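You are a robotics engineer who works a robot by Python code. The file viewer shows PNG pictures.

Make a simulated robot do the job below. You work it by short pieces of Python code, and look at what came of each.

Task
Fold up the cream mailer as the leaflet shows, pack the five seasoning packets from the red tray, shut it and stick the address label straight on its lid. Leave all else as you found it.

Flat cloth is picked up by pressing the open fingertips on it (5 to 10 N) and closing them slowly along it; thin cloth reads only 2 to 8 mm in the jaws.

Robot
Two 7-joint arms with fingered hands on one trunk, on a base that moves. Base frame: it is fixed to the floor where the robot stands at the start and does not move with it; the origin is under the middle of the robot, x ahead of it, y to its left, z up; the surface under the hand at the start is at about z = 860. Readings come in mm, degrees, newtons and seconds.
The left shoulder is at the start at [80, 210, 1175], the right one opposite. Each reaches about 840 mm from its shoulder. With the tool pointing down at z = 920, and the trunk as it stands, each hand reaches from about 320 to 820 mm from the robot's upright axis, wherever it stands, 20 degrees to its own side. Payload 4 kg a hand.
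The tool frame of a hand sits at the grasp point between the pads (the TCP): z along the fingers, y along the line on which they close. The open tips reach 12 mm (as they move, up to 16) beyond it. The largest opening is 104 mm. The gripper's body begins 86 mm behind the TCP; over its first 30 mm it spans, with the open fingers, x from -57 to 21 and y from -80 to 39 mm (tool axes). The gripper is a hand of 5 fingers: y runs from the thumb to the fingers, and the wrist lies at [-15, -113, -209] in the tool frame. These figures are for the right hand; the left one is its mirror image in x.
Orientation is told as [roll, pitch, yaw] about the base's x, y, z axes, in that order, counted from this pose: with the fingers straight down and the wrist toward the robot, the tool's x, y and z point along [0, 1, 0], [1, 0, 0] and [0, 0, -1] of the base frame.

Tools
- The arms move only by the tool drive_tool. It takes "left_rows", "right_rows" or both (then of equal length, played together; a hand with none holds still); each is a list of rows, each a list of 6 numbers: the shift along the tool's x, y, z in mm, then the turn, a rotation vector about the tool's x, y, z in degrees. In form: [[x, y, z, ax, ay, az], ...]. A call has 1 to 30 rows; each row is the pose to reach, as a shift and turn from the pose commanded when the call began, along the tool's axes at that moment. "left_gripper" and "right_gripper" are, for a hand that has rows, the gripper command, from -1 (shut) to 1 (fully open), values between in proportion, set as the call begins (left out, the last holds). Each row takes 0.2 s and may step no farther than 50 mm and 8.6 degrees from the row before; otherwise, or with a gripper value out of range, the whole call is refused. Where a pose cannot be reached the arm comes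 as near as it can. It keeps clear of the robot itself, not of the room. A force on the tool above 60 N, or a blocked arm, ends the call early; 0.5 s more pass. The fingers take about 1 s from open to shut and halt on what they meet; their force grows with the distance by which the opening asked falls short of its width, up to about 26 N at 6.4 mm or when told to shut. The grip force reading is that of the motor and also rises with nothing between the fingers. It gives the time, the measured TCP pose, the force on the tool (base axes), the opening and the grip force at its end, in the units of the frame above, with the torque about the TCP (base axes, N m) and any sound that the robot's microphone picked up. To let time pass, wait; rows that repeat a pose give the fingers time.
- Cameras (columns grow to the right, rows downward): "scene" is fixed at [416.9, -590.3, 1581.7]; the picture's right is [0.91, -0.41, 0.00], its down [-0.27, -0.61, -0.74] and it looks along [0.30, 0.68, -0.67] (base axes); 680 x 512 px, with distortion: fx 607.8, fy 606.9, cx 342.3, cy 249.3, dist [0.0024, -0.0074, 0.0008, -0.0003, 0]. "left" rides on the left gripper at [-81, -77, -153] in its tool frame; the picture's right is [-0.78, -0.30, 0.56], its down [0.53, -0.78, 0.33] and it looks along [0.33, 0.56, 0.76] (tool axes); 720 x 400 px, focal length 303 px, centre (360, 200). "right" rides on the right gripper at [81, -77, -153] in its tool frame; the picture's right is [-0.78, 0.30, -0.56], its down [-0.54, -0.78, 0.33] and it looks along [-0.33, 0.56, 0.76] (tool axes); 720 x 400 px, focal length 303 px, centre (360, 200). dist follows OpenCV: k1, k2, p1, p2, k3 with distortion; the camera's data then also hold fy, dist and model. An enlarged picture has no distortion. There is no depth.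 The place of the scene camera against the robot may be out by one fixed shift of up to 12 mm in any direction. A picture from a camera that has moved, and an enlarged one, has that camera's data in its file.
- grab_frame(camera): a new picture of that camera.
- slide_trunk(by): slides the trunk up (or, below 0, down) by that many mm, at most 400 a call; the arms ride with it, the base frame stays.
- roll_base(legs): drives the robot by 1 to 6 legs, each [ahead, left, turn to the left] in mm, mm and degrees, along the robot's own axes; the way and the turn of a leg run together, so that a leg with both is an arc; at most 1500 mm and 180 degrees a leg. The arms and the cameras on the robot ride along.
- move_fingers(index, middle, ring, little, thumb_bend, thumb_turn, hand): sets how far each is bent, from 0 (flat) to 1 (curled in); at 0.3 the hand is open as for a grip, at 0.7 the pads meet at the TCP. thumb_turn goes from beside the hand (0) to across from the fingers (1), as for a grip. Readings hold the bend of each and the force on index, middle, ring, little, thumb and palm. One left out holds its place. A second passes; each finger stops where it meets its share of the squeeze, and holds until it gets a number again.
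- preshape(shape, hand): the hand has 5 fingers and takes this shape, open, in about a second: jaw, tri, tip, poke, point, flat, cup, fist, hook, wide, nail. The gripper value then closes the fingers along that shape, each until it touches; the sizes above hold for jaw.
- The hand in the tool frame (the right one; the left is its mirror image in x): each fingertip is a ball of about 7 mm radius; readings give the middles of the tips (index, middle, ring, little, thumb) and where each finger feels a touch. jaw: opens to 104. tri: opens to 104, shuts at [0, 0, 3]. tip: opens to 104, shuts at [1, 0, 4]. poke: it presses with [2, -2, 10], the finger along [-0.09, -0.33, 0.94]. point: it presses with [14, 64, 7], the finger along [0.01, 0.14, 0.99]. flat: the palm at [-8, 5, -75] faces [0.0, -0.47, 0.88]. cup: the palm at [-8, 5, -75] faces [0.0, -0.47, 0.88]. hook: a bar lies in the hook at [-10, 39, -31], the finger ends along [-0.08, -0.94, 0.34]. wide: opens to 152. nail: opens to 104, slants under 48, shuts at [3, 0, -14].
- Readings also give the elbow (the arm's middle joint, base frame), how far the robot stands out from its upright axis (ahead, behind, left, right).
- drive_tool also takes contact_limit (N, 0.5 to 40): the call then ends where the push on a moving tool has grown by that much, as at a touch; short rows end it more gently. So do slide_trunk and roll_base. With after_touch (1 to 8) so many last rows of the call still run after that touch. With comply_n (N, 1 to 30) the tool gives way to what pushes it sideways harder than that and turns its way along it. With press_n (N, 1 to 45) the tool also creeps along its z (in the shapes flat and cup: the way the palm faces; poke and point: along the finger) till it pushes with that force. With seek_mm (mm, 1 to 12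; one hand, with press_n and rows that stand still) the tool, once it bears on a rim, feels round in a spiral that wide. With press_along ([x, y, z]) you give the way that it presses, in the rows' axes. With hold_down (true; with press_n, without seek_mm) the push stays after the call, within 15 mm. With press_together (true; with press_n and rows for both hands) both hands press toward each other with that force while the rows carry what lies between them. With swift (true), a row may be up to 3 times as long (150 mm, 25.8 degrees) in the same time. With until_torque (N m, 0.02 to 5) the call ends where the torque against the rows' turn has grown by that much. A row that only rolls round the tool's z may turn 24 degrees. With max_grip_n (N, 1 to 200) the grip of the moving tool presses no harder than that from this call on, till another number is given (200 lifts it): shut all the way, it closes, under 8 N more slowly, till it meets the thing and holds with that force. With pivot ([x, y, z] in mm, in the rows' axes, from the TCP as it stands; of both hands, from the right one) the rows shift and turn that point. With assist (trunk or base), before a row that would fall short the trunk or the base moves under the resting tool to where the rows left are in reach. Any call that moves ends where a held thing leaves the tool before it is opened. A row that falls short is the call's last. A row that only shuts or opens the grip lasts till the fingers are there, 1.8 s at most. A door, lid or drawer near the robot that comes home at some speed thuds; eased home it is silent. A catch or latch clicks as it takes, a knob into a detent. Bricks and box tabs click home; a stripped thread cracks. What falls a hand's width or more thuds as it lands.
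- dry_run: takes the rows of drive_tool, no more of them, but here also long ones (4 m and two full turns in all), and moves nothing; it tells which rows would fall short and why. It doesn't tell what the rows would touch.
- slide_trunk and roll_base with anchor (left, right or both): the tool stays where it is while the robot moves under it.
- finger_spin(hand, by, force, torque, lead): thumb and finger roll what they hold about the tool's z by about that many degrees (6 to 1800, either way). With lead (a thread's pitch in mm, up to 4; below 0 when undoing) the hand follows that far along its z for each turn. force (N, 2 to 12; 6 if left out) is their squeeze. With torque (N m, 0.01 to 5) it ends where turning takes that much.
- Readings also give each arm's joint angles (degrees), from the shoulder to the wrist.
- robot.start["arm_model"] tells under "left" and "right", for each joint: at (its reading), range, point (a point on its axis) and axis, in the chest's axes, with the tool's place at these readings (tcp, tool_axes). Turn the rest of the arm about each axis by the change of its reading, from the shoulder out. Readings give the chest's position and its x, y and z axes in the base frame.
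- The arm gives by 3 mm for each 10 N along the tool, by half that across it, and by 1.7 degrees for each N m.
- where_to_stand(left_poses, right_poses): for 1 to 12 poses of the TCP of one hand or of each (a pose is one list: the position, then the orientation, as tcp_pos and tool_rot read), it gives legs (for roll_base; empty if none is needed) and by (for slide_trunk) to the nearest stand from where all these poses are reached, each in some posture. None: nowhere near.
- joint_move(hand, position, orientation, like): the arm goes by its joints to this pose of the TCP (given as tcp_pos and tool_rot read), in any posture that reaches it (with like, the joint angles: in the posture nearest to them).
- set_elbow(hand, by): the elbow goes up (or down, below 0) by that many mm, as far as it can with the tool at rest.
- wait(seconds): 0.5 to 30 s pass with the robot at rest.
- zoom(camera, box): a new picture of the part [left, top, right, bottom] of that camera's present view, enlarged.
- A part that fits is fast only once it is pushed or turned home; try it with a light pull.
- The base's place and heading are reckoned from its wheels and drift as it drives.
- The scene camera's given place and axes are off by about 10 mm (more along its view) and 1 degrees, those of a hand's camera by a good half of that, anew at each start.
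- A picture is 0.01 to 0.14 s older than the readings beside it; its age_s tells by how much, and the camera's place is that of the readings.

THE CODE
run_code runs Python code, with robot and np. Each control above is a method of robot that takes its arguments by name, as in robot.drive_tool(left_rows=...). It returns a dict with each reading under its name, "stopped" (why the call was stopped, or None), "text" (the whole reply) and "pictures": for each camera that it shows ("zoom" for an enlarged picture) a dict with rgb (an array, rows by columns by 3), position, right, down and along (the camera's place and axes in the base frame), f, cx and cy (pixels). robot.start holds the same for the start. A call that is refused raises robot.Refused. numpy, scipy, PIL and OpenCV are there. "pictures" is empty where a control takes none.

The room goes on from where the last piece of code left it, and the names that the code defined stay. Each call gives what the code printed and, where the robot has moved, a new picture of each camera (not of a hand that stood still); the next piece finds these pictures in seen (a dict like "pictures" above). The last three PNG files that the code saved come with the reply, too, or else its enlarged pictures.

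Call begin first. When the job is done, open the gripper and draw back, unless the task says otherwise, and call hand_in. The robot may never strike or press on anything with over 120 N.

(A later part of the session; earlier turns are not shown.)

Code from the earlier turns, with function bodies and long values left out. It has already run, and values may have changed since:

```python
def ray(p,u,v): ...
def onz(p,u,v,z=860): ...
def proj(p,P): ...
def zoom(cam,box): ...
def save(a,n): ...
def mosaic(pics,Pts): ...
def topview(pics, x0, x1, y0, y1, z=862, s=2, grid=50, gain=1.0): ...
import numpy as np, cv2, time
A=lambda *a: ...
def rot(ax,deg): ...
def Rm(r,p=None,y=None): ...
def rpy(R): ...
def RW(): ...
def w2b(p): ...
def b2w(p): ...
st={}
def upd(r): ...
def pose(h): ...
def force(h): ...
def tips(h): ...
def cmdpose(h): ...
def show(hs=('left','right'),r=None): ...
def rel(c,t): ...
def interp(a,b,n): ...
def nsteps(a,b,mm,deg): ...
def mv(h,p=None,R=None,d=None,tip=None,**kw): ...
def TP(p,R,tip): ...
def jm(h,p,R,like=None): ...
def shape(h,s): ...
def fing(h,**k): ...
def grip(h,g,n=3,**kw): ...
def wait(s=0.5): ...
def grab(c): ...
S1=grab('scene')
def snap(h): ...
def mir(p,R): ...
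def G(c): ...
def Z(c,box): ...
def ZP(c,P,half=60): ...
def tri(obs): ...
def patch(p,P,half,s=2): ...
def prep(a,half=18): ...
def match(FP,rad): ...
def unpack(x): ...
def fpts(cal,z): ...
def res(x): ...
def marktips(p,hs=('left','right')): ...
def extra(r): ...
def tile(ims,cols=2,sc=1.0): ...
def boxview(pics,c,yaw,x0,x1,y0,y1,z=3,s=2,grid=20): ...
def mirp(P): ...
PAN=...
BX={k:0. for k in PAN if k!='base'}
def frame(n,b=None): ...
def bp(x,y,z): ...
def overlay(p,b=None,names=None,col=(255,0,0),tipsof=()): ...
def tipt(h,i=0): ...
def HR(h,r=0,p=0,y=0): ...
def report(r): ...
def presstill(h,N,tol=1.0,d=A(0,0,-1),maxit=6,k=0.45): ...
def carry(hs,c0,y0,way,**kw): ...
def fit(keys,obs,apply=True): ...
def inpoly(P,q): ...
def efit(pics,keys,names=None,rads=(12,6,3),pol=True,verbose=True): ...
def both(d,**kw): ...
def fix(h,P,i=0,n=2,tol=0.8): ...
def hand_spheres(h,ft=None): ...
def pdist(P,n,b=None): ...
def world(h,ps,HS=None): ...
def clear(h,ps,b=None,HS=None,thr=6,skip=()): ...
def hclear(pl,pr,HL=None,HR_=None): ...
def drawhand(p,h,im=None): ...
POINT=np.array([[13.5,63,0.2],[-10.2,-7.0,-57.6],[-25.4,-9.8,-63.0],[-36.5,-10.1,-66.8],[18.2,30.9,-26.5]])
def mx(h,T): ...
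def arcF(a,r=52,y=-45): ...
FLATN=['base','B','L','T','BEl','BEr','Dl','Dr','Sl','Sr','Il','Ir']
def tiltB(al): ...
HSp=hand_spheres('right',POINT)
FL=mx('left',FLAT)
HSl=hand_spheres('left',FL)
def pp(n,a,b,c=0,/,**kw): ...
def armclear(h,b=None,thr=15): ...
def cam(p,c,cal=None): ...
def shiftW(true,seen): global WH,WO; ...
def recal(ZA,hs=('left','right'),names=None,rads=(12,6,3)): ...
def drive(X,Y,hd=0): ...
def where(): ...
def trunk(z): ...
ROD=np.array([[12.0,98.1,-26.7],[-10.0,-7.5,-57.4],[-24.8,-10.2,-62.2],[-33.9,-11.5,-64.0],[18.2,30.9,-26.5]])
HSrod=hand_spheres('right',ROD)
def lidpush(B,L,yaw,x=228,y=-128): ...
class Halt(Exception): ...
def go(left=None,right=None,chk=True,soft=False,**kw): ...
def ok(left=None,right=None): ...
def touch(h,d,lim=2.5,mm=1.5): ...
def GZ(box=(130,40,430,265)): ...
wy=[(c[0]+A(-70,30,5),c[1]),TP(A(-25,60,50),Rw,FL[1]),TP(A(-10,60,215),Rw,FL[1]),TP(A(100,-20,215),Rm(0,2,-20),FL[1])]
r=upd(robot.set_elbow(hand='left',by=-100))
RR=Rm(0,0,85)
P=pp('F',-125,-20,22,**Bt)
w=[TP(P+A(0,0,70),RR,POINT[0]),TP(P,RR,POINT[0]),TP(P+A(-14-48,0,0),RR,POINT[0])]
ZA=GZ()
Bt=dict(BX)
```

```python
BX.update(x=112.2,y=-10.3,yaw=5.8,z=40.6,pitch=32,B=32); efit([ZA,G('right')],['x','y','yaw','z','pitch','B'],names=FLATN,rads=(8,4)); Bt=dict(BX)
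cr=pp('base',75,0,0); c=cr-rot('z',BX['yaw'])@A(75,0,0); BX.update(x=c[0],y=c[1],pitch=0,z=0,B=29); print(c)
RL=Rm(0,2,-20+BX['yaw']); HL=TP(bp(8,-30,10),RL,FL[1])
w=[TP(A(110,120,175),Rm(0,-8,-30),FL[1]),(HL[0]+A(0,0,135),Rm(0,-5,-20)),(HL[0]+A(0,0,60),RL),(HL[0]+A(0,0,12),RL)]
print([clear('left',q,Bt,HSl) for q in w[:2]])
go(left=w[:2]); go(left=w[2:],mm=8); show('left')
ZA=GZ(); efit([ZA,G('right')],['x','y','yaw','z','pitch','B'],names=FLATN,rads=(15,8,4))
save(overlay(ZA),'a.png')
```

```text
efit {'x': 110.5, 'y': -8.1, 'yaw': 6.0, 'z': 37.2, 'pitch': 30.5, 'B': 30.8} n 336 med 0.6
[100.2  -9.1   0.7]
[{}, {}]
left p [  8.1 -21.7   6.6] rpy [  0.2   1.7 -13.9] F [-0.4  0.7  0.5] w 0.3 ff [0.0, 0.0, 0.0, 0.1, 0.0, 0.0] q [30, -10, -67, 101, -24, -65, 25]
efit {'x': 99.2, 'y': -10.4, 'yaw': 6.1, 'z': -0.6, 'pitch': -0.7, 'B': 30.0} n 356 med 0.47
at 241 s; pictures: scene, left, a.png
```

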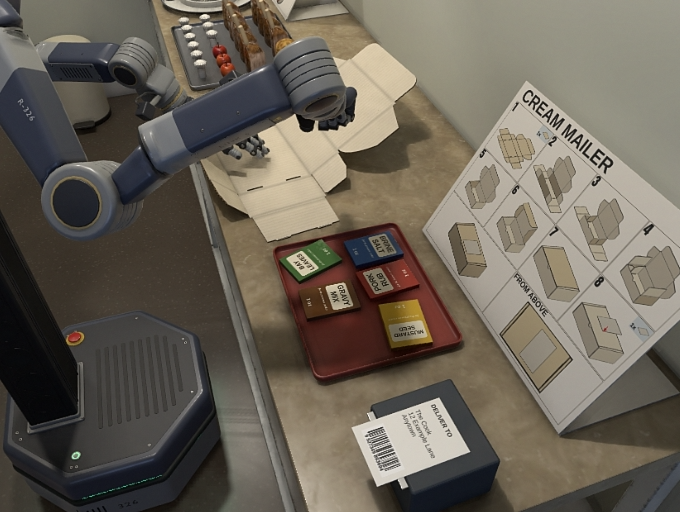

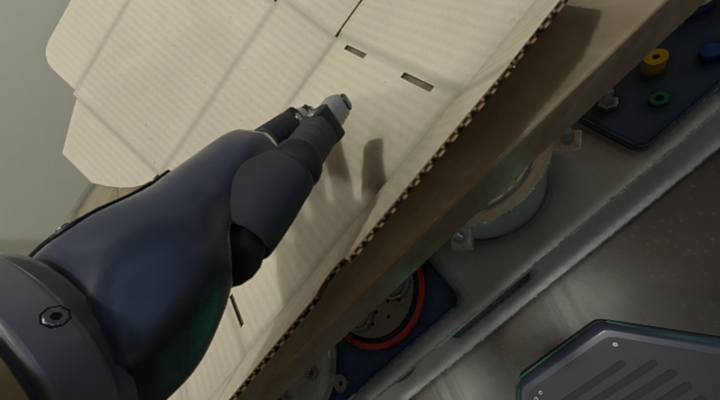

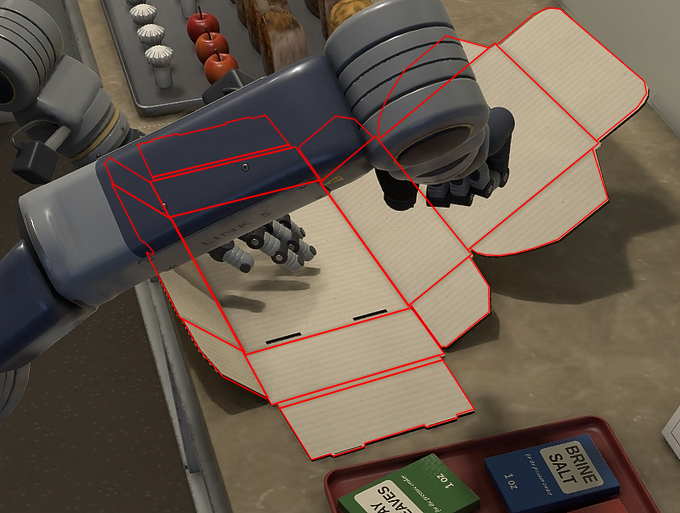

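```python
BX.update(z=0,pitch=0)
S1c=cam(S1,'scene')
print('tray',[onz(S1c,u,v,14)[:2] for u,v in [(274,248),(398,222),(464,345),(317,381)]],'leaflet',onz(S1c,424,231,0),onz(S1c,560,433,0),'food',onz(S1c,192,87,15),onz(S1c,311,68,15))
OBS={'redtray':(A(50,-590,0),A(292,-312,20)),'leaflet':(A(325,-800,0),A(520,-345,280)),'food':(A(25,292,0),A(320,700,85)),'printer':(A(70,-800,0),A(240,-660,80))}
_clear=globals().get('_clear',clear)
def clear(h,ps,b=None,HS=None,thr=6,skip=()):
    out=_clear(h,ps,b,HS,thr,skip); P,r,N=world(h,ps,HS)
    for n,(lo,hi) in OBS.items():
        d=np.linalg.norm(np.maximum(np.maximum(lo-P,P-hi),0),axis=1)-r; i=d.argmin()
        if d[i]<max(thr,15): out[n]=(N[i],round(float(d[i])))
    return out
touch('left',[0,0,-20]); print(presstill('left',10,tol=1.2,k=0.7),st['left_finger forces'])
fing('right',index=0.0); wait(2); print(tipt('right'))
def lidpush(B,L,yaw,x=232,y=-135,off=-9): 
    R=Rm(0,-25,yaw+BX['yaw']); return TP(pp('Dr',x,y,off,B=B,L=L,Dr=L*0.5),R,ROD[0])
sched=[(30,0,48),(35,8,50),(50,16,58),(70,16,70),(90,16,82),(105,16,88),(120,16,90)]
way=[]
for B,L,yw in sched:
    w=lidpush(B,L,yw); way.append(w); print(B,clear('right',w,dict(B=B,L=L,Dr=L*.5),HSrod,thr=12))
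p0=way[0][0]+A(0,0,-8); R_=way[0][1]
pre=[(p0+A(0,-65,60),R_),(p0+A(0,-60,6),R_),(p0,R_)]
print([clear('right',w,None,HSrod,thr=12) for w in pre]); print(ok(right=pre+way))
```

```text
tray [array([  63.6, -311.5]), array([ 287.1, -317.1]), array([ 271.9, -599.7]), array([  54.1, -590.1])] leaflet [ 328.2 -339.8    0. ] [ 330.3 -759.     0. ] food [ 16.7 293.6  15. ] [309.3 294.1  15. ]
[-0.5  0.5  9.9] [0.1, 9.9, 0.0, 0.1, 0.1, 0.0]
[ 12.5  95.3 -24.7]
30 {'Dr': ('f0m', -8)}
35 {'Dr': ('f0m', -8)}
50 {'Dr': ('f0m', -8)}
70 {'Dr': ('f0m', -8)}
90 {'Dr': ('f0m', 0)}
105 {'Dr': ('tip0', 1)}
120 {'Dr': ('tip0', 0)}
[{'leaflet': ('palm', 14)}, {'redtray': ('f3m', 11)}, {'Dr': ('f0m', -8)}]
ok
at 252 s; pictures: scene, right, left
```

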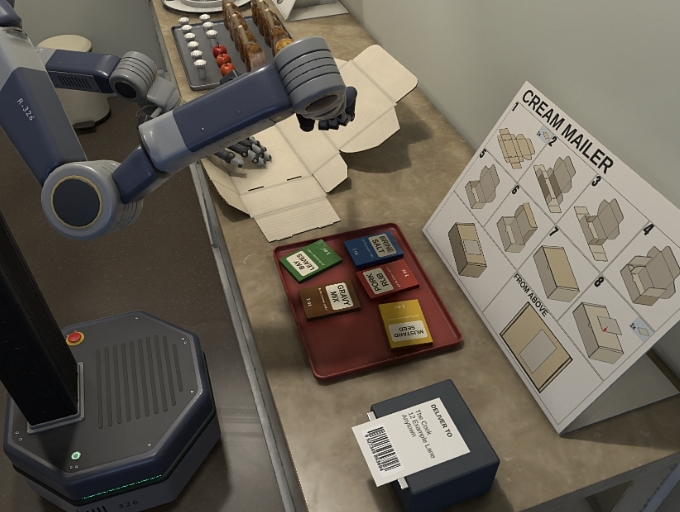

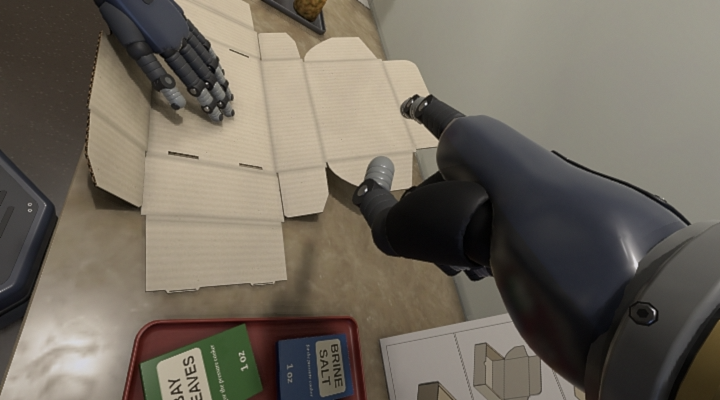

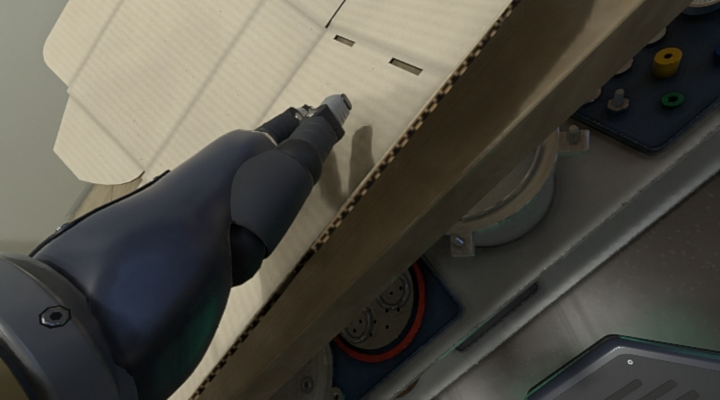

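```python
p0=way[0][0]+A(14,-5,-12)
pre=[(p0+A(-45,-55,60),R_),(p0+A(-15,-45,6),R_),(p0+A(0,-25,0),R_),(p0,R_)]
print([clear('right',w,None,HSrod,thr=12) for w in pre])
go(right=pre[:1]); go(right=pre[1:],mm=10); print(force('right'))
go(right=way[1:5],mm=9,deg=4,hold=2); print(force('right'),st['right_finger forces'],force('left'),tipt('right'))
BX.update(B=85,L=14); ZA=GZ((130,10,430,235)); efit([ZA,G('left'),G('right')],['x','y','yaw','B','L'],names=FLATN,rads=(20,10,4))
save(overlay(ZA),'a.png')
```

```text
[{}, {'redtray': ('f3m', 11)}, {'Dr': ('f0m', 11), 'table': ('f1p', 10)}, {'Dr': ('f0p', -1), 'table': ('f1p', 10)}]
Traceback (most recent call last):
  File "code38", line 5, in <module>
    go(right=pre[:1]); go(right=pre[1:],mm=10); print(force('right'))
                       ~~^^^^^^^^^^^^^^^^^^^^^
Halt: DRY: right hand would fall short: row 7 (row 7: joint 4 at its end (1 is at the shoulder); short by 13.0 mm and 0.0 degrees; another posture of the arm reaches the last pose; with assist the robot looks for a place from which the rows are in reach) |
at 254 s; pictures: scene, right
```

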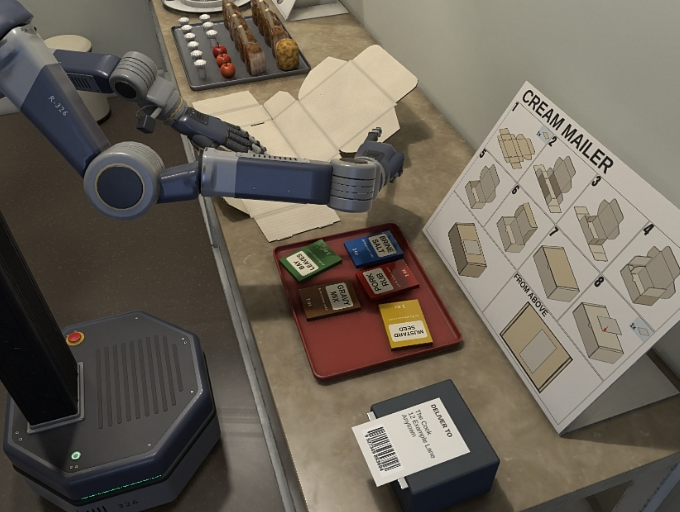

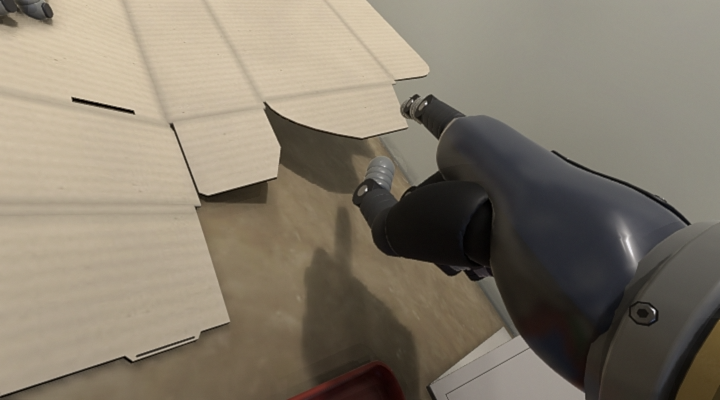

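```python
mv('left',d=[0,0,14]); r=upd(robot.slide_trunk(by=-60,anchor='both')); report(r); where(); show()
touch('left',[0,0,-20]); print(presstill('left',10,tol=1.2,k=0.7),st['left_finger forces'])
print(ok(right=pre[1:]+way[1:]))
go(right=pre[1:],mm=10); print(force('right'))
go(right=way[1:5],mm=9,deg=4,hold=2); print(force('right'),st['right_finger forces'],force('left'),tipt('right'))
BX.update(B=85,L=14); ZA=GZ((130,10,430,235)); efit([ZA,G('left'),G('right')],['x','y','yaw','B','L'],names=FLATN,rads=(20,10,4))
save(overlay(ZA),'a.png')
```

```text
robot W [-356.4   -0.2] -0.8 chest z 397
left p [  7.  -21.9  -5.5] rpy [  0.1   1.7 -13.9] F [0.1 0.3 0.7] w 0.3 ff [0.0, 0.0, 0.0, 0.0, 0.1, 0.0] q [30, -1, -75, 108, -20, -77, 30]
right p [ 261.4 -250.5   54.5] rpy [ -0.1 -24.8  54.2] F [0.5 1.5 0.6] w 51.5 ff [0.0, 0.0, 0.0, 0.1, 0.0, 0.0] q [41, 46, -39, 52, 86, -69, -78]
[1.2 1.6 8.8] [0.0, 8.9, 0.1, 0.1, 0.0, 0.1]
ok
[ 0.2 -0.9 -0.3]
[0.3 0.2 0.4] [0.9, 0.0, 0.0, 0.0, 0.0, 0.1] [ 1.4  0.1 10.8] [  9.6  99.8 -29.7]
efit {'x': 96.5, 'y': -9.7, 'yaw': 5.3, 'B': 90.9, 'L': 6.5} n 286 med 0.83
at 270 s; pictures: scene, right, a.png
```

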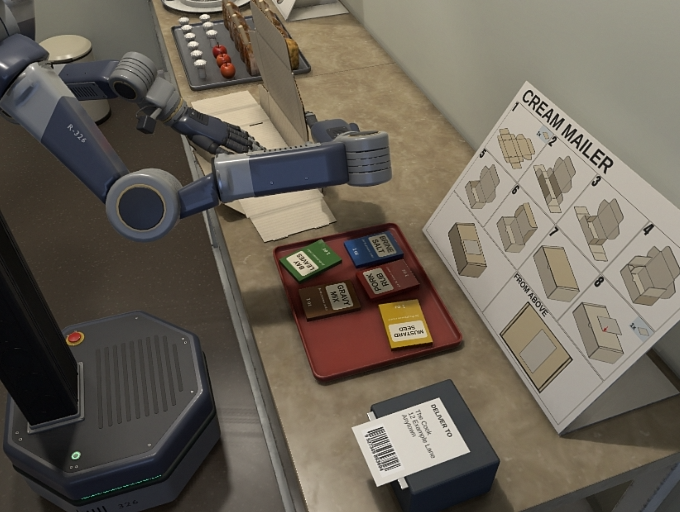

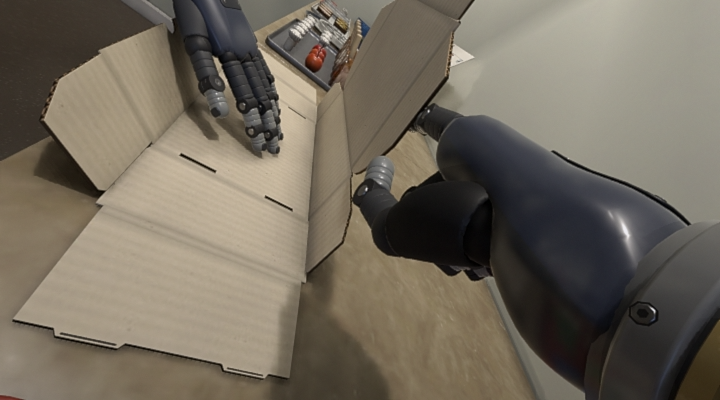

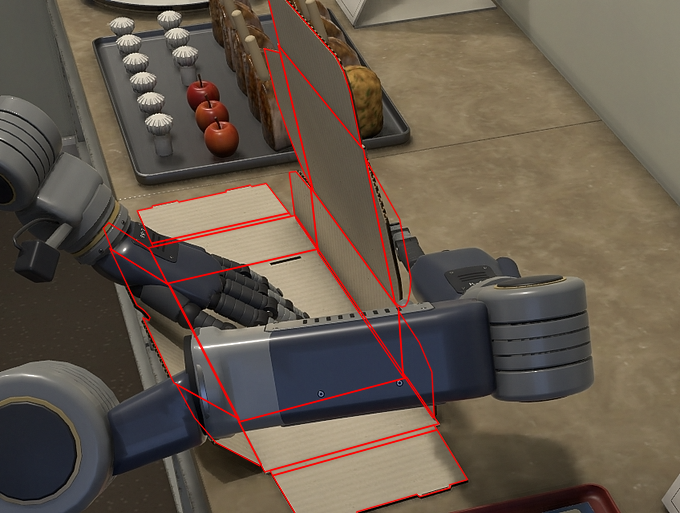

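```python
ALLN=list(PAN)
go(right=[lidpush(100,16,86),lidpush(110,16,88),lidpush(119,16,90)],mm=8,deg=4,hold=3); print(force('right'),st['right_finger forces'],force('left'))
BX.update(B=120,L=7,Dr=12); ZA=GZ((130,10,430,235)); efit([ZA,G('left'),G('right')],['x','y','yaw','B','L','Dr'],rads=(12,6,3))
save(overlay(ZA),'a.png')
go(right=[lidpush(105,10,88),lidpush(90,5,86),lidpush(75,0,84)],mm=12); wait(2)
BX.update(B=90,L=0,Dr=0); ZA=GZ((130,10,430,235)); efit([ZA,G('left'),G('right')],['x','y','yaw','B','L','Dr','F'],rads=(15,8,3))
save(overlay(ZA),'b.png')
```

```text
[ 1.8 -0.5  0.5] [1.1, 0.0, 0.1, 0.0, 0.0, 0.1] [ 1.6  0.6 10.1]
efit {'x': 94.9, 'y': -9.0, 'yaw': 5.3, 'B': 121.1, 'L': 7.6, 'Dr': 7.7} n 323 med 0.63
efit {'x': 96.8, 'y': -9.8, 'yaw': 5.3, 'B': 88.2, 'L': -2.7, 'Dr': 7.1, 'F': 46.6} n 365 med 0.55
at 280 s; pictures: scene, right, a.png, b.png
```

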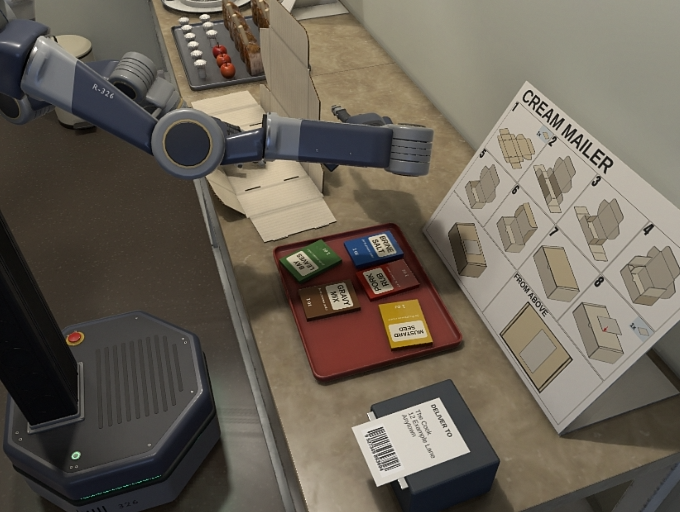

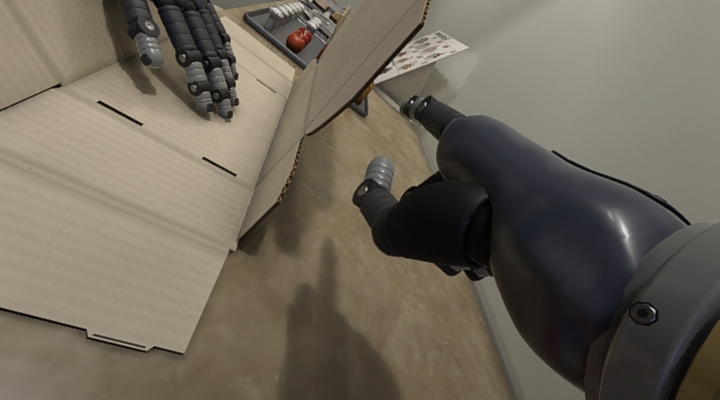

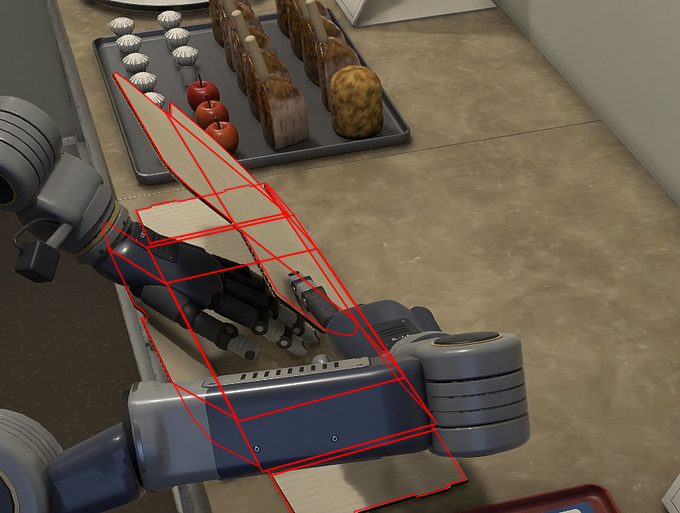

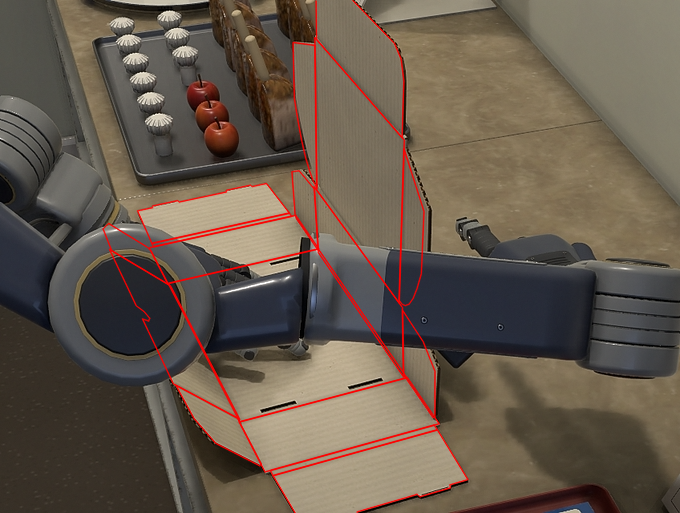

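```python
BX.update(L=0,Dr=0); efit([ZA,G('left'),G('right')],['x','y','yaw','B'],rads=(5,3))
for yw,pt,xx in [(70,10,5),(75,10,0),(65,10,15),(60,15,20),(80,10,-5)]:
    RR=Rm(0,pt,yw+BX['yaw']); H_=TP(bp(xx,0,10),RR,POINT[0]); print(yw,pt,xx,clear('right',H_,dict(F=124),HSp,thr=25,skip=['base']))
mv('right',d=[-10,-85,30]); mv('right',d=[-130,0,0]); shape('right','point')
mv('left',d=[0,0,15]); w=[TP(bp(-20,0,75),Rm(0,-5,-22),FL[1]),TP(bp(-120,40,100),Rm(0,-10,-42),FL[1])]; print([clear('left',q,None,HSl) for q in w]); go(left=w); show()
```

```text
efit {'x': 96.7, 'y': -9.8, 'yaw': 5.4, 'B': 88.3} n 315 med 0.71
70 10 5 {'F': ('thm', 6), 'B': ('f3p', 16), 'L': ('palm', 8), 'table': ('tip0', 3)}
75 10 0 {'F': ('thm', 6), 'B': ('f3p', 16), 'L': ('palm', 8), 'table': ('tip0', 3)}
65 10 15 {'F': ('thm', 11), 'B': ('f3p', 12), 'L': ('palm', 4), 'Dr': ('palm', 23), 'table': ('tip0', 3)}
60 15 20 {'F': ('thm', 16), 'B': ('f3p', 12), 'L': ('palm', 1), 'Dr': ('palm', 25), 'table': ('tip0', 3)}
80 10 -5 {'F': ('thm', 6), 'B': ('f3p', 16), 'L': ('palm', 8), 'table': ('tip0', 3)}
Traceback (most recent call last):
  File "code41", line 5, in <module>
    mv('right',d=[-10,-85,30]); mv('right',d=[-130,0,0]); shape('right','point')
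    ~~^^^^^^^^^^^^^^^^^^^^^^^^
Halt: DRY: right hand would fall short: row 4 (row 4: joint 4 at its end (1 is at the shoulder); short by 11.0 mm and 0.0 degrees; the last pose is in reach with the trunk moved by -50.0 mm; with assist the robot looks for a place from which the rows are in reach) |
at 280 s; pictures: scene
```

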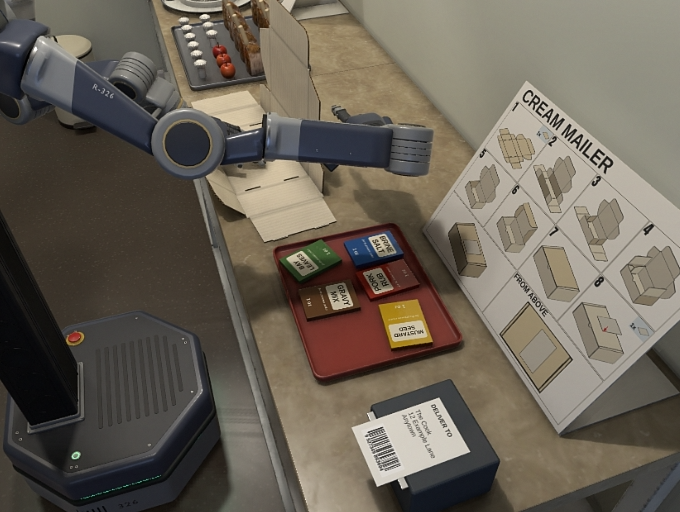

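```python
t=tips('right')[0]; print(t)
w=[TP(t+A(-10,-80,25),Rm(0,-20,65),ROD[0]),TP(A(110,-215,165),Rm(0,-10,65),ROD[0])]; print([clear('right',q,None,HSrod,thr=15) for q in w])
go(right=w); shape('right','point')
mv('left',d=[0,0,15]); w=[TP(bp(-20,0,75),Rm(0,-5,-22),FL[1]),TP(bp(-125,40,100),Rm(0,-10,-42),FL[1])]; print([clear('left',q,None,HSl) for q in w]); go(left=w); show()
RR=rot('y',-6)@Rm(0,10,72+BX['yaw']); H_=TP(bp(10,10,10),RR,POINT[0]); print(clear('right',H_,dict(F=124),HSp,thr=25,skip=['base']))
RL=Rm(0,-8,-40)
def arcF(a,r=54,y=5): return TP(pp('F',-75-r,y,-8.5,F=a),RL,FL[2])
wayF=[arcF(a) for a in (40,50,60,70,80,90,100,110,121)]
print([clear('left',arcF(a),dict(F=a),HSl) for a in (50,70,90,121)],hclear(wayF[-1],H_,HSl,HSp))
preF=[TP(bp(-160,20,80),RL,FL[2]),TP(bp(-160,10,20),RL,FL[2])]
print(ok(left=preF+wayF),ok(right=[(H_[0]+A(-10,0,90),RR),H_]))
```

```text
[ 230.7 -131.3  145.7]
[{}, {}]
[{}, {}]
left p [-117.3   80.3   59.3] rpy [ -0.3  -9.4 -42.2] F [-0.4 -0.3 -0.4] w 0.3 ff [0.1, 0.1, 0.1, 0.1, 0.0, 0.0] q [-1, -49, -5, 141, 28, -57, -47]
right p [  85.4 -303.1  124.5] rpy [ 0.3 -9.9 65.2] F [-0.7 -0.4  0. ] w 95.7 ff [0.0, 0.0, 0.0, 0.1, 0.0, 0.1] q [67, 42, -48, 89, 80, -100, -63]
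{'F': ('thm', 7), 'B': ('f3p', 18), 'L': ('palm', 10), 'table': ('tip0', 3)}
[{'F': ('f3d', -8)}, {'F': ('f3d', -4)}, {'F': ('tip2', 0)}, {'F': ('tip2', 0)}] ('tip1', 'thm', 37)
ok ok
at 286 s; pictures: scene, right, left
```

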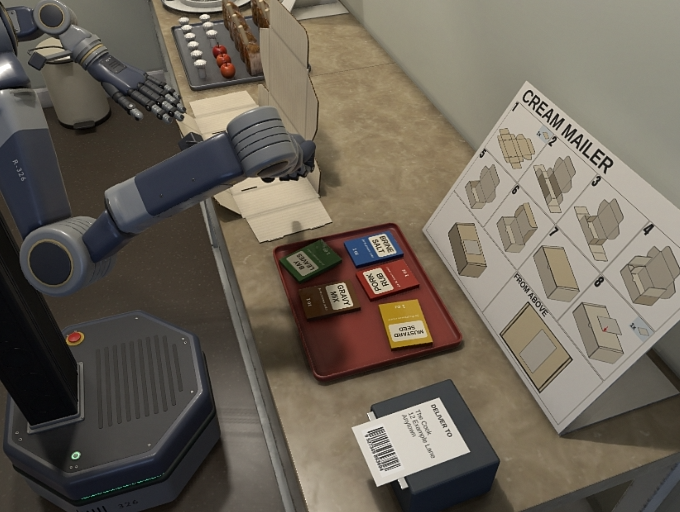

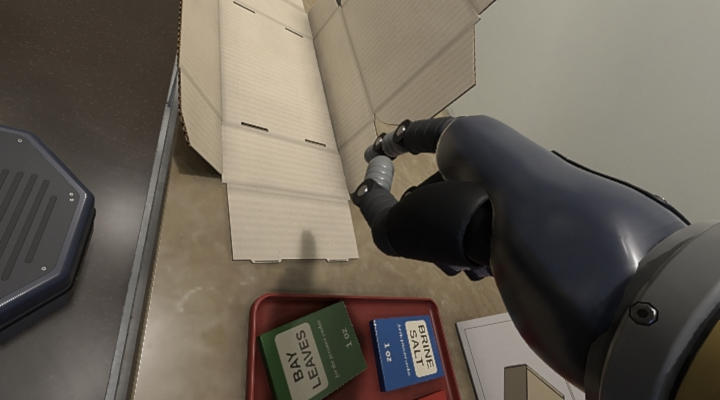

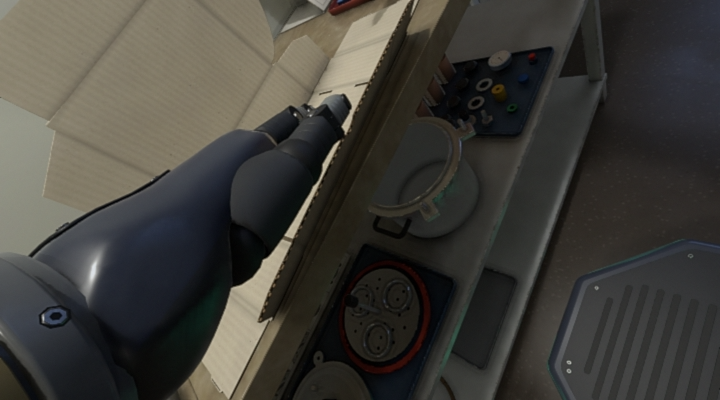

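```python
r=upd(robot.slide_trunk(by=70,anchor='both')); report(r)
def hold(h,P,R,N=14,up=90,back=(0,0)):
    H=TP(P,R,tipt(h)); go(**{h:[(H[0]+A(*back,up),R),(H[0]+A(0,0,10),R)]}); fix(h,P+A(0,0,8)); touch(h,[0,0,-18]); print('hold',presstill(h,N,tol=1.5),tips(h)[0])
hold('right',bp(10,12,10),RR,16,back=(-10,0)); print(b2w(st['right_elbow']),armclear('right',dict(F=90),50))
go(left=preF); go(left=wayF[:6],mm=7,hold=2); print(force('left'),st['left_finger forces'],force('right'))
BX['F']=85; ZA=GZ((130,10,430,235)); efit([ZA,G('right')],['x','y','yaw','F'],rads=(10,5,3))
wayF=[arcF(a) for a in (100,110,121)]
go(left=wayF,mm=6,hold=3); print(force('left'),st['left_finger forces'],force('right'))
BX['F']=117; ZA=GZ((130,10,430,235)); pr=G('right'); efit([ZA,pr],['x','y','yaw','F'],rads=(10,5,3))
save(tile([overlay(ZA),overlay(pr)],2),'a.png')
```

```text
hold [-0.4 -3.9 15. ] [107.1   4.8   8.5]
[-164.8 -307.6  203.4] {}
[-4.3  0.6 -1.8] [0.0, 0.0, 1.4, 2.1, 0.0, 0.0] [ 3.2  1.9 12.1]
efit {'x': 100.1, 'y': -4.3, 'yaw': 3.0, 'F': 87.2} n 128 med 0.89
[-4.2 -0.7  0.4] [0.0, 0.0, 3.7, 0.1, 0.0, 0.1] [ 2.9  3.8 11.1]
efit {'x': 99.4, 'y': -4.7, 'yaw': 3.2, 'F': 116.0} n 171 med 0.82
at 307 s; pictures: scene, right, left, a.png
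```

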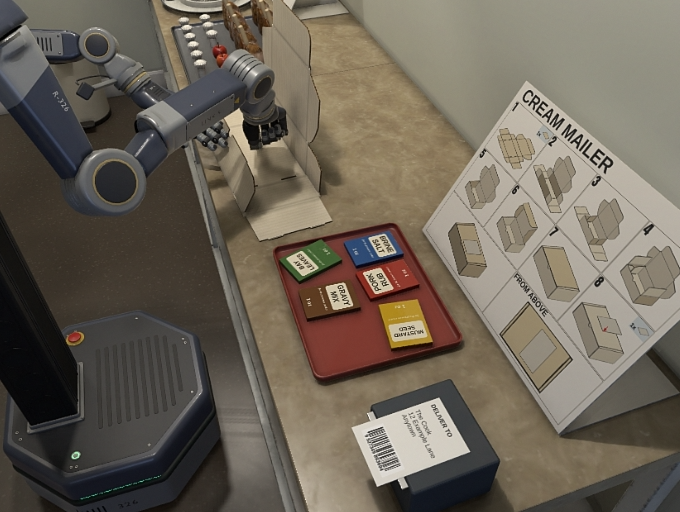

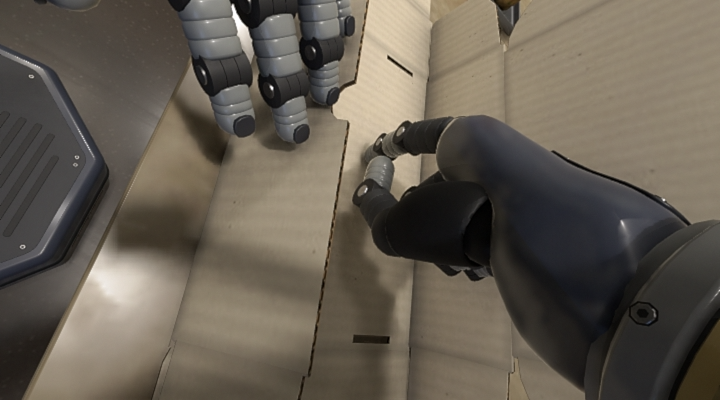

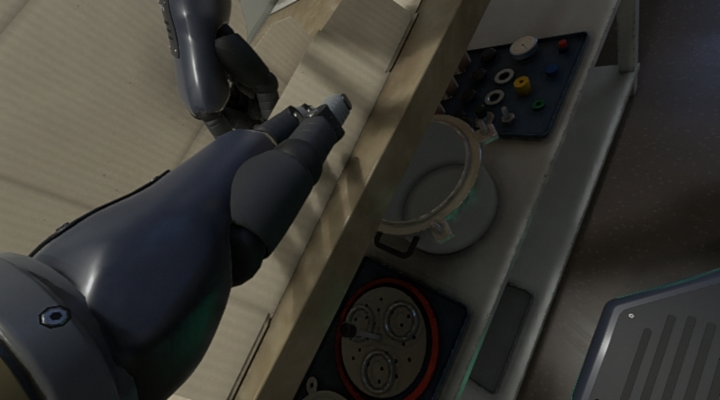

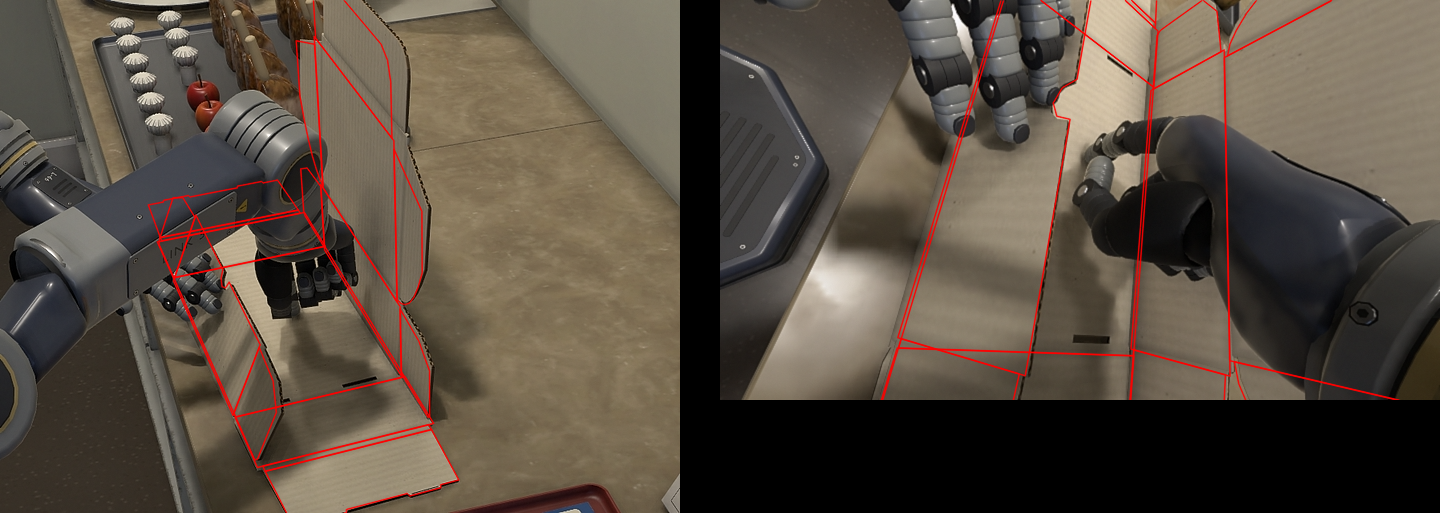

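```python
go(left=[TP(pp('F',-129,5,-8.5,F=125),RL,FL[2])],mm=3,hold=3)
BX['F']=120; efit([GZ((130,10,430,235)),G('right')],['x','y','yaw','F','B'],rads=(8,4,3))
go(left=[arcF(105),arcF(90),arcF(70)],mm=12); mv('left',d=[-20,40,60]); wait(2)
BX['F']=88; ZA=GZ((130,10,430,235)); pr=G('right'); pl=G('left'); efit([ZA,pr,pl],['x','y','yaw','F','B'],rads=(10,5,3))
save(tile([overlay(ZA),overlay(pr)],2),'a.png')
```

```text
efit {'x': 94.9, 'y': -4.4, 'yaw': 4.3, 'F': 124.4, 'B': 84.5} n 217 med 0.21
efit {'x': 94.6, 'y': -4.0, 'yaw': 4.3, 'F': 103.6, 'B': 84.5} n 251 med 0.74
at 313 s; pictures: scene, right, left, a.png
```

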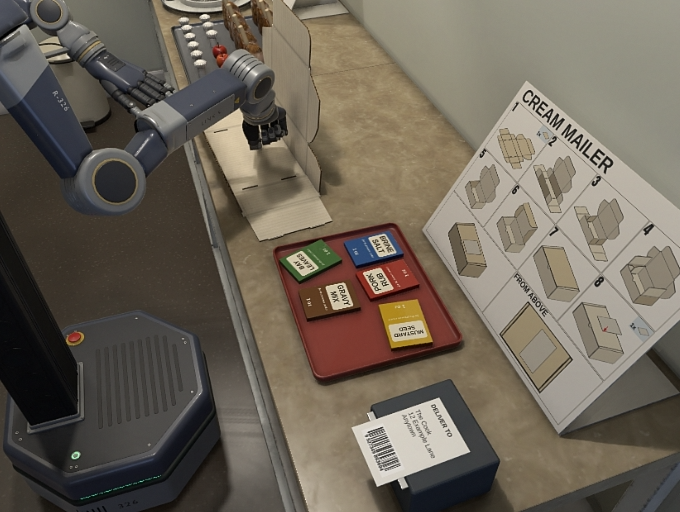

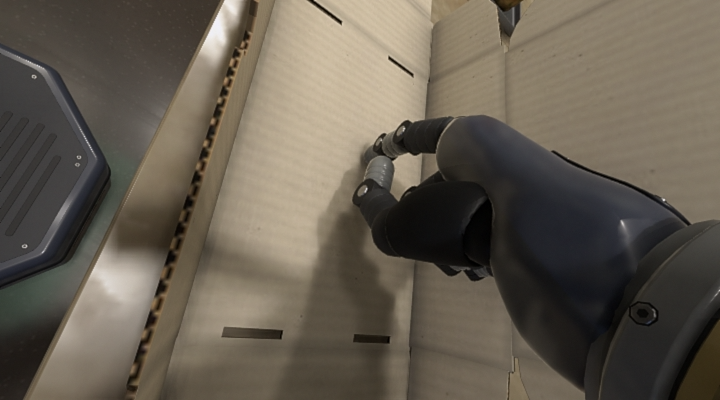

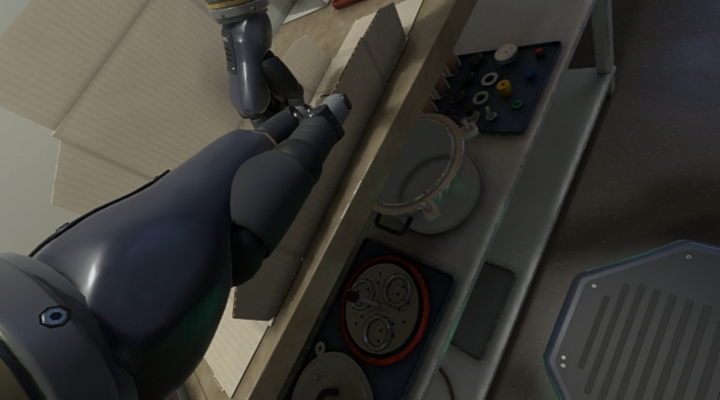

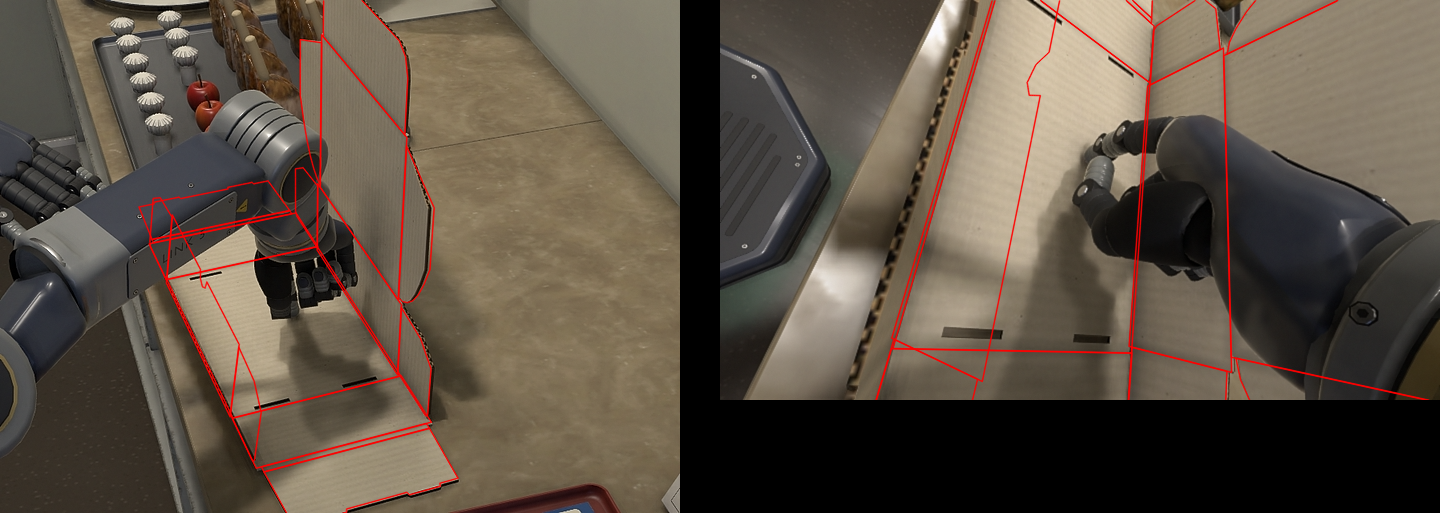

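```python
def angfit(key,pic,n,a,b,uvs,rng=(0,200),apply=True):
    def cost(v):
        L=proj(pic,np.array([pp(n,*a,0,**{key:v}),pp(n,*b,0,**{key:v})])); d=(L[1]-L[0])/np.linalg.norm(L[1]-L[0])
        return np.mean([abs((u-L[0][0])*d[1]-(w-L[0][1])*d[0]) for u,w in uvs])
    vs=np.arange(*rng,0.25); c=[cost(v) for v in vs]; v=vs[int(np.argmin(c))]; print(key,v,'px',round(min(c),1))
    if apply: BX[key]=float(v)
angfit('F',pr,'F',(-145.5,-100),(-145.5,0),[(190,210),(160,305),(137,385)],(60,120))
save(tile([overlay(pl),overlay(pr)],2),'a.png')
```

```text
F 76.5 px 0.9
at 313 s; pictures: a.png
```

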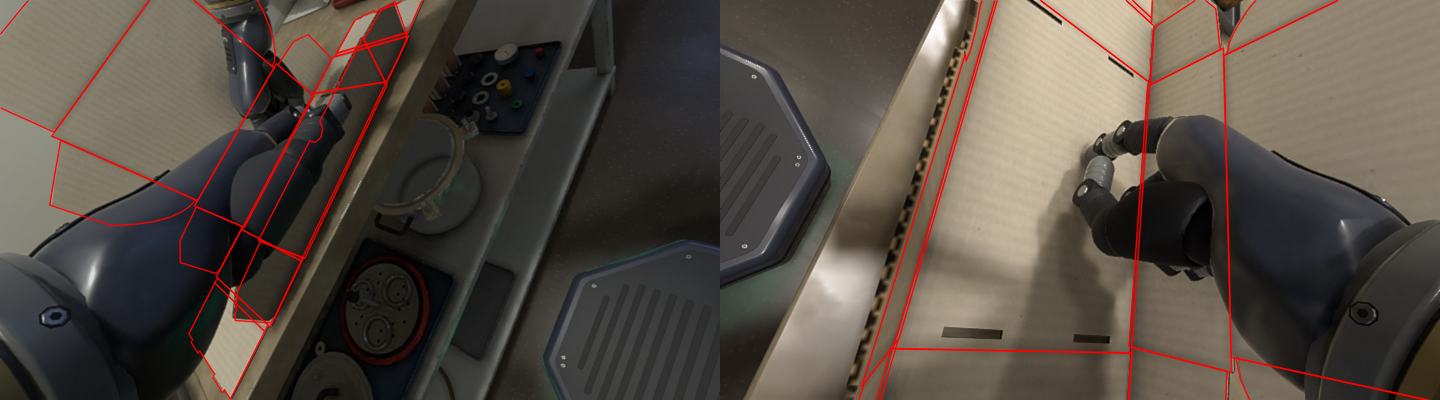

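```python
import itertools
def minclear(h,ps,HS,bs,names,skiptip=True):
    P,r,N=world(h,ps,HS); k=[i for i,n in enumerate(N) if not(skiptip and n in('tip0','f0d'))]
    return min((pdist(P[k],n,{**BX,**b})-r[k]).min() for b in bs for n in names)
out=[]
for yw,pt,ln,xx in itertools.product((30,45,60,75,90),(10,20,30,40),(-10,0,10),(10,25,40,55)):
    R=rot('y',ln)@Rm(0,pt,yw+BX['yaw']); H=TP(bp(xx,10,10),R,POINT[0])
    out.append((round(min(minclear('right',H,HSp,[dict(F=f) for f in (110,128,143)],['F','FEr']),minclear('right',H,HSp,[{}],['B','L','T','Dr','BEr']))),yw,pt,ln,xx))
print(sorted(out)[::-1][:14])
```

```text
[(18, 30, 30, 0, 25), (17, 30, 40, -10, 25), (17, 30, 30, -10, 40), (17, 30, 20, 10, 25), (16, 30, 20, 0, 40), (16, 30, 10, 10, 40), (15, 30, 30, 10, 10), (13, 30, 40, 0, 10), (11, 45, 40, -10, 25), (11, 45, 20, 0, 25), (11, 45, 10, 0, 40), (11, 45, 10, -10, 55), (10, 90, 40, -10, 10), (10, 90, 30, -10, 10)]
at 313 s; pictures: none, as the robot has not moved
```

```python
mv('right',d=[0,0,20]); RR=Rm(0,28,35+BX['yaw']); hold('right',bp(28,8,10),RR,16,up=45); show('right')
def setF(a):
    go(left=[TP(pp('F',-129,10,-25,F=75),RL,FL[2])]); 
    go(left=[arcF(x) for x in list(range(80,int(a)-5,10))+[a]],mm=7,hold=4); print(force('left'),st['left_finger forces'],force('right'),hclear(pose('left'),pose('right')))
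    BX['F']=a-3; efit([GZ((130,10,430,235)),G('right')],['x','y','yaw','F'],rads=(8,4,3))
    go(left=[arcF(x) for x in (120,105,90,70)],mm=12); mv('left',d=[-15,30,50]); wait(1)
setF(138)
BX['F']=85; ZA=GZ((130,10,430,235)); pr=G('right')
save(tile([overlay(ZA),overlay(pr)],2),'a.png')
```

```text
hold [-4.7 -1.  14.9] [122.7   8.3  11.3]
right p [ 89.2 -36.7  38.3] rpy [ 0.5 26.4 39.5] F [-4.7 -1.  14.9] w 96.0 ff [15.4, 0.0, 0.0, 0.0, 0.1, 0.0] q [12, 38, -60, 76, 32, -86, 5]
[-4.  -0.6  2.1] [0.1, 0.0, 4.1, 0.1, 0.0, 0.0] [ 1.4  1.2 13.3] ('tip2', 'thm', 33)
efit {'x': 99.7, 'y': -3.1, 'yaw': 4.0, 'F': 131.5} n 259 med 0.45
at 332 s; pictures: scene, right, left, a.png
```

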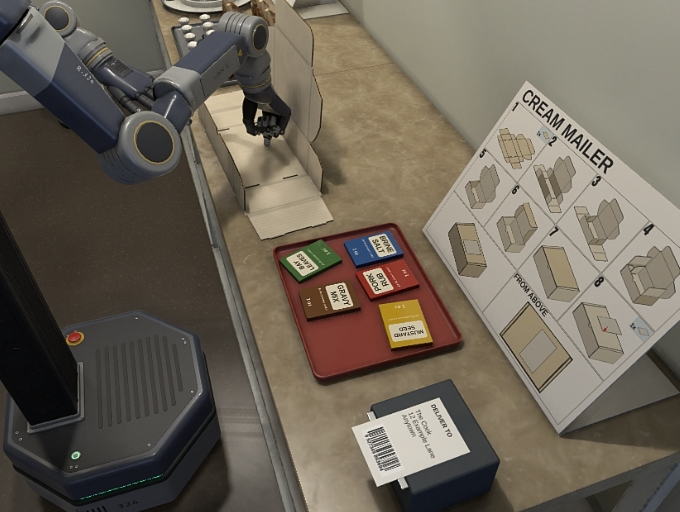

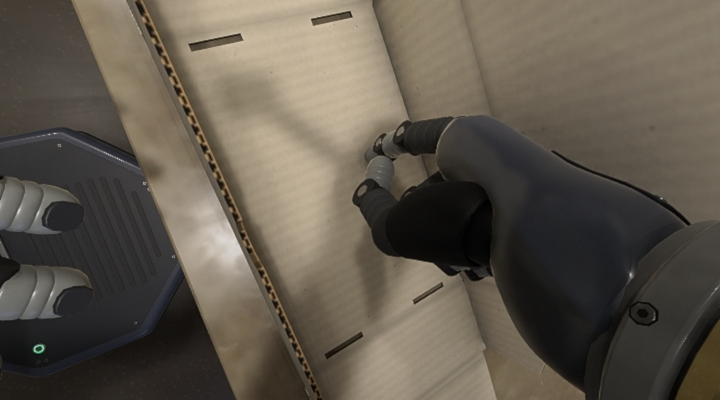

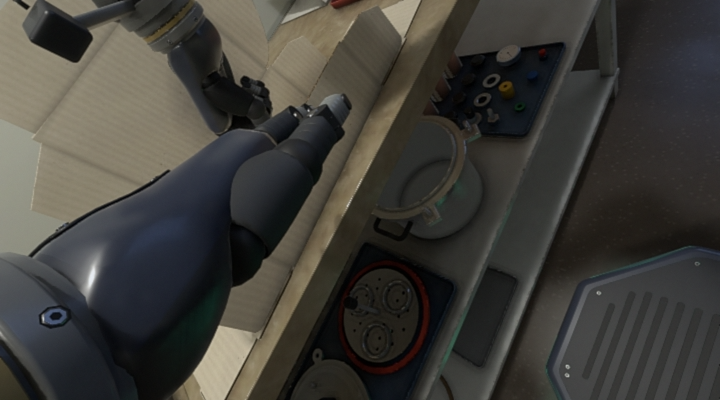

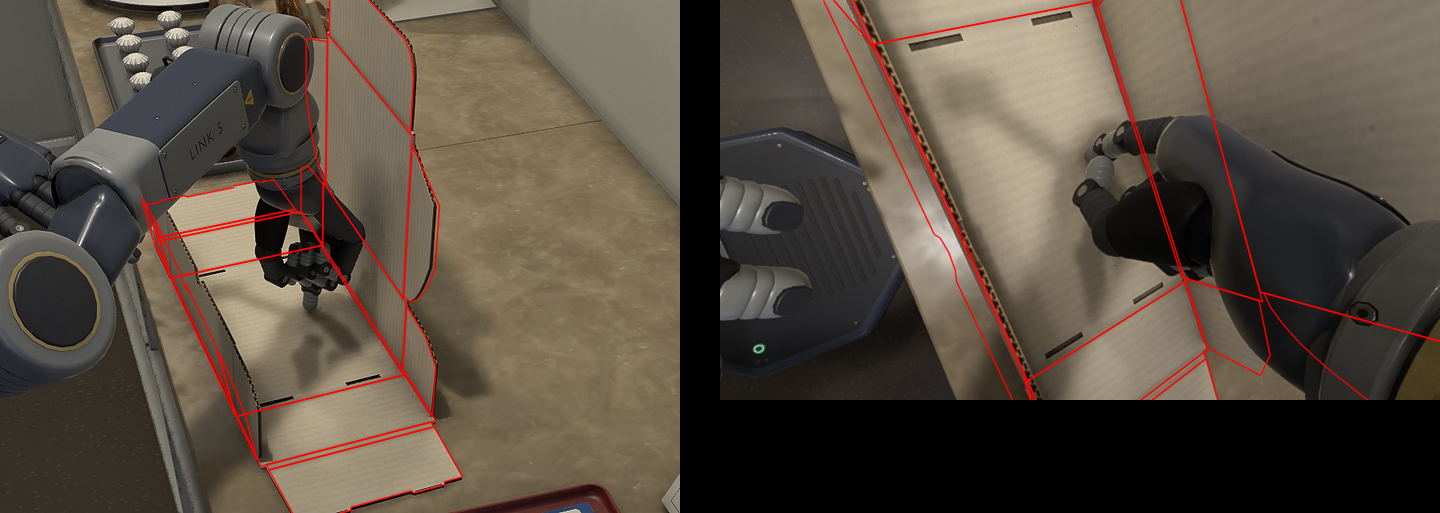

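```python
efit([ZA],['x','y','yaw','B'],names=FLATN,rads=(6,3))
angfit('F',pr,'F',(-145.5,-100),(-145.5,0),[(180,97),(205,152),(270,292),(300,360)],(60,120))
angfit('F',ZA,'F',(-145.5,-100),(-145.5,0),[(213,306),(230,338),(247,374)],(60,120))
save(tile([overlay(ZA),overlay(pr)],2),'a.png')
```

```text
efit {'x': 101.8, 'y': -2.3, 'yaw': 3.3, 'B': 84.7} n 160 med 0.58
F 92.25 px 1.9
F 94.0 px 0.6
at 332 s; pictures: a.png
```

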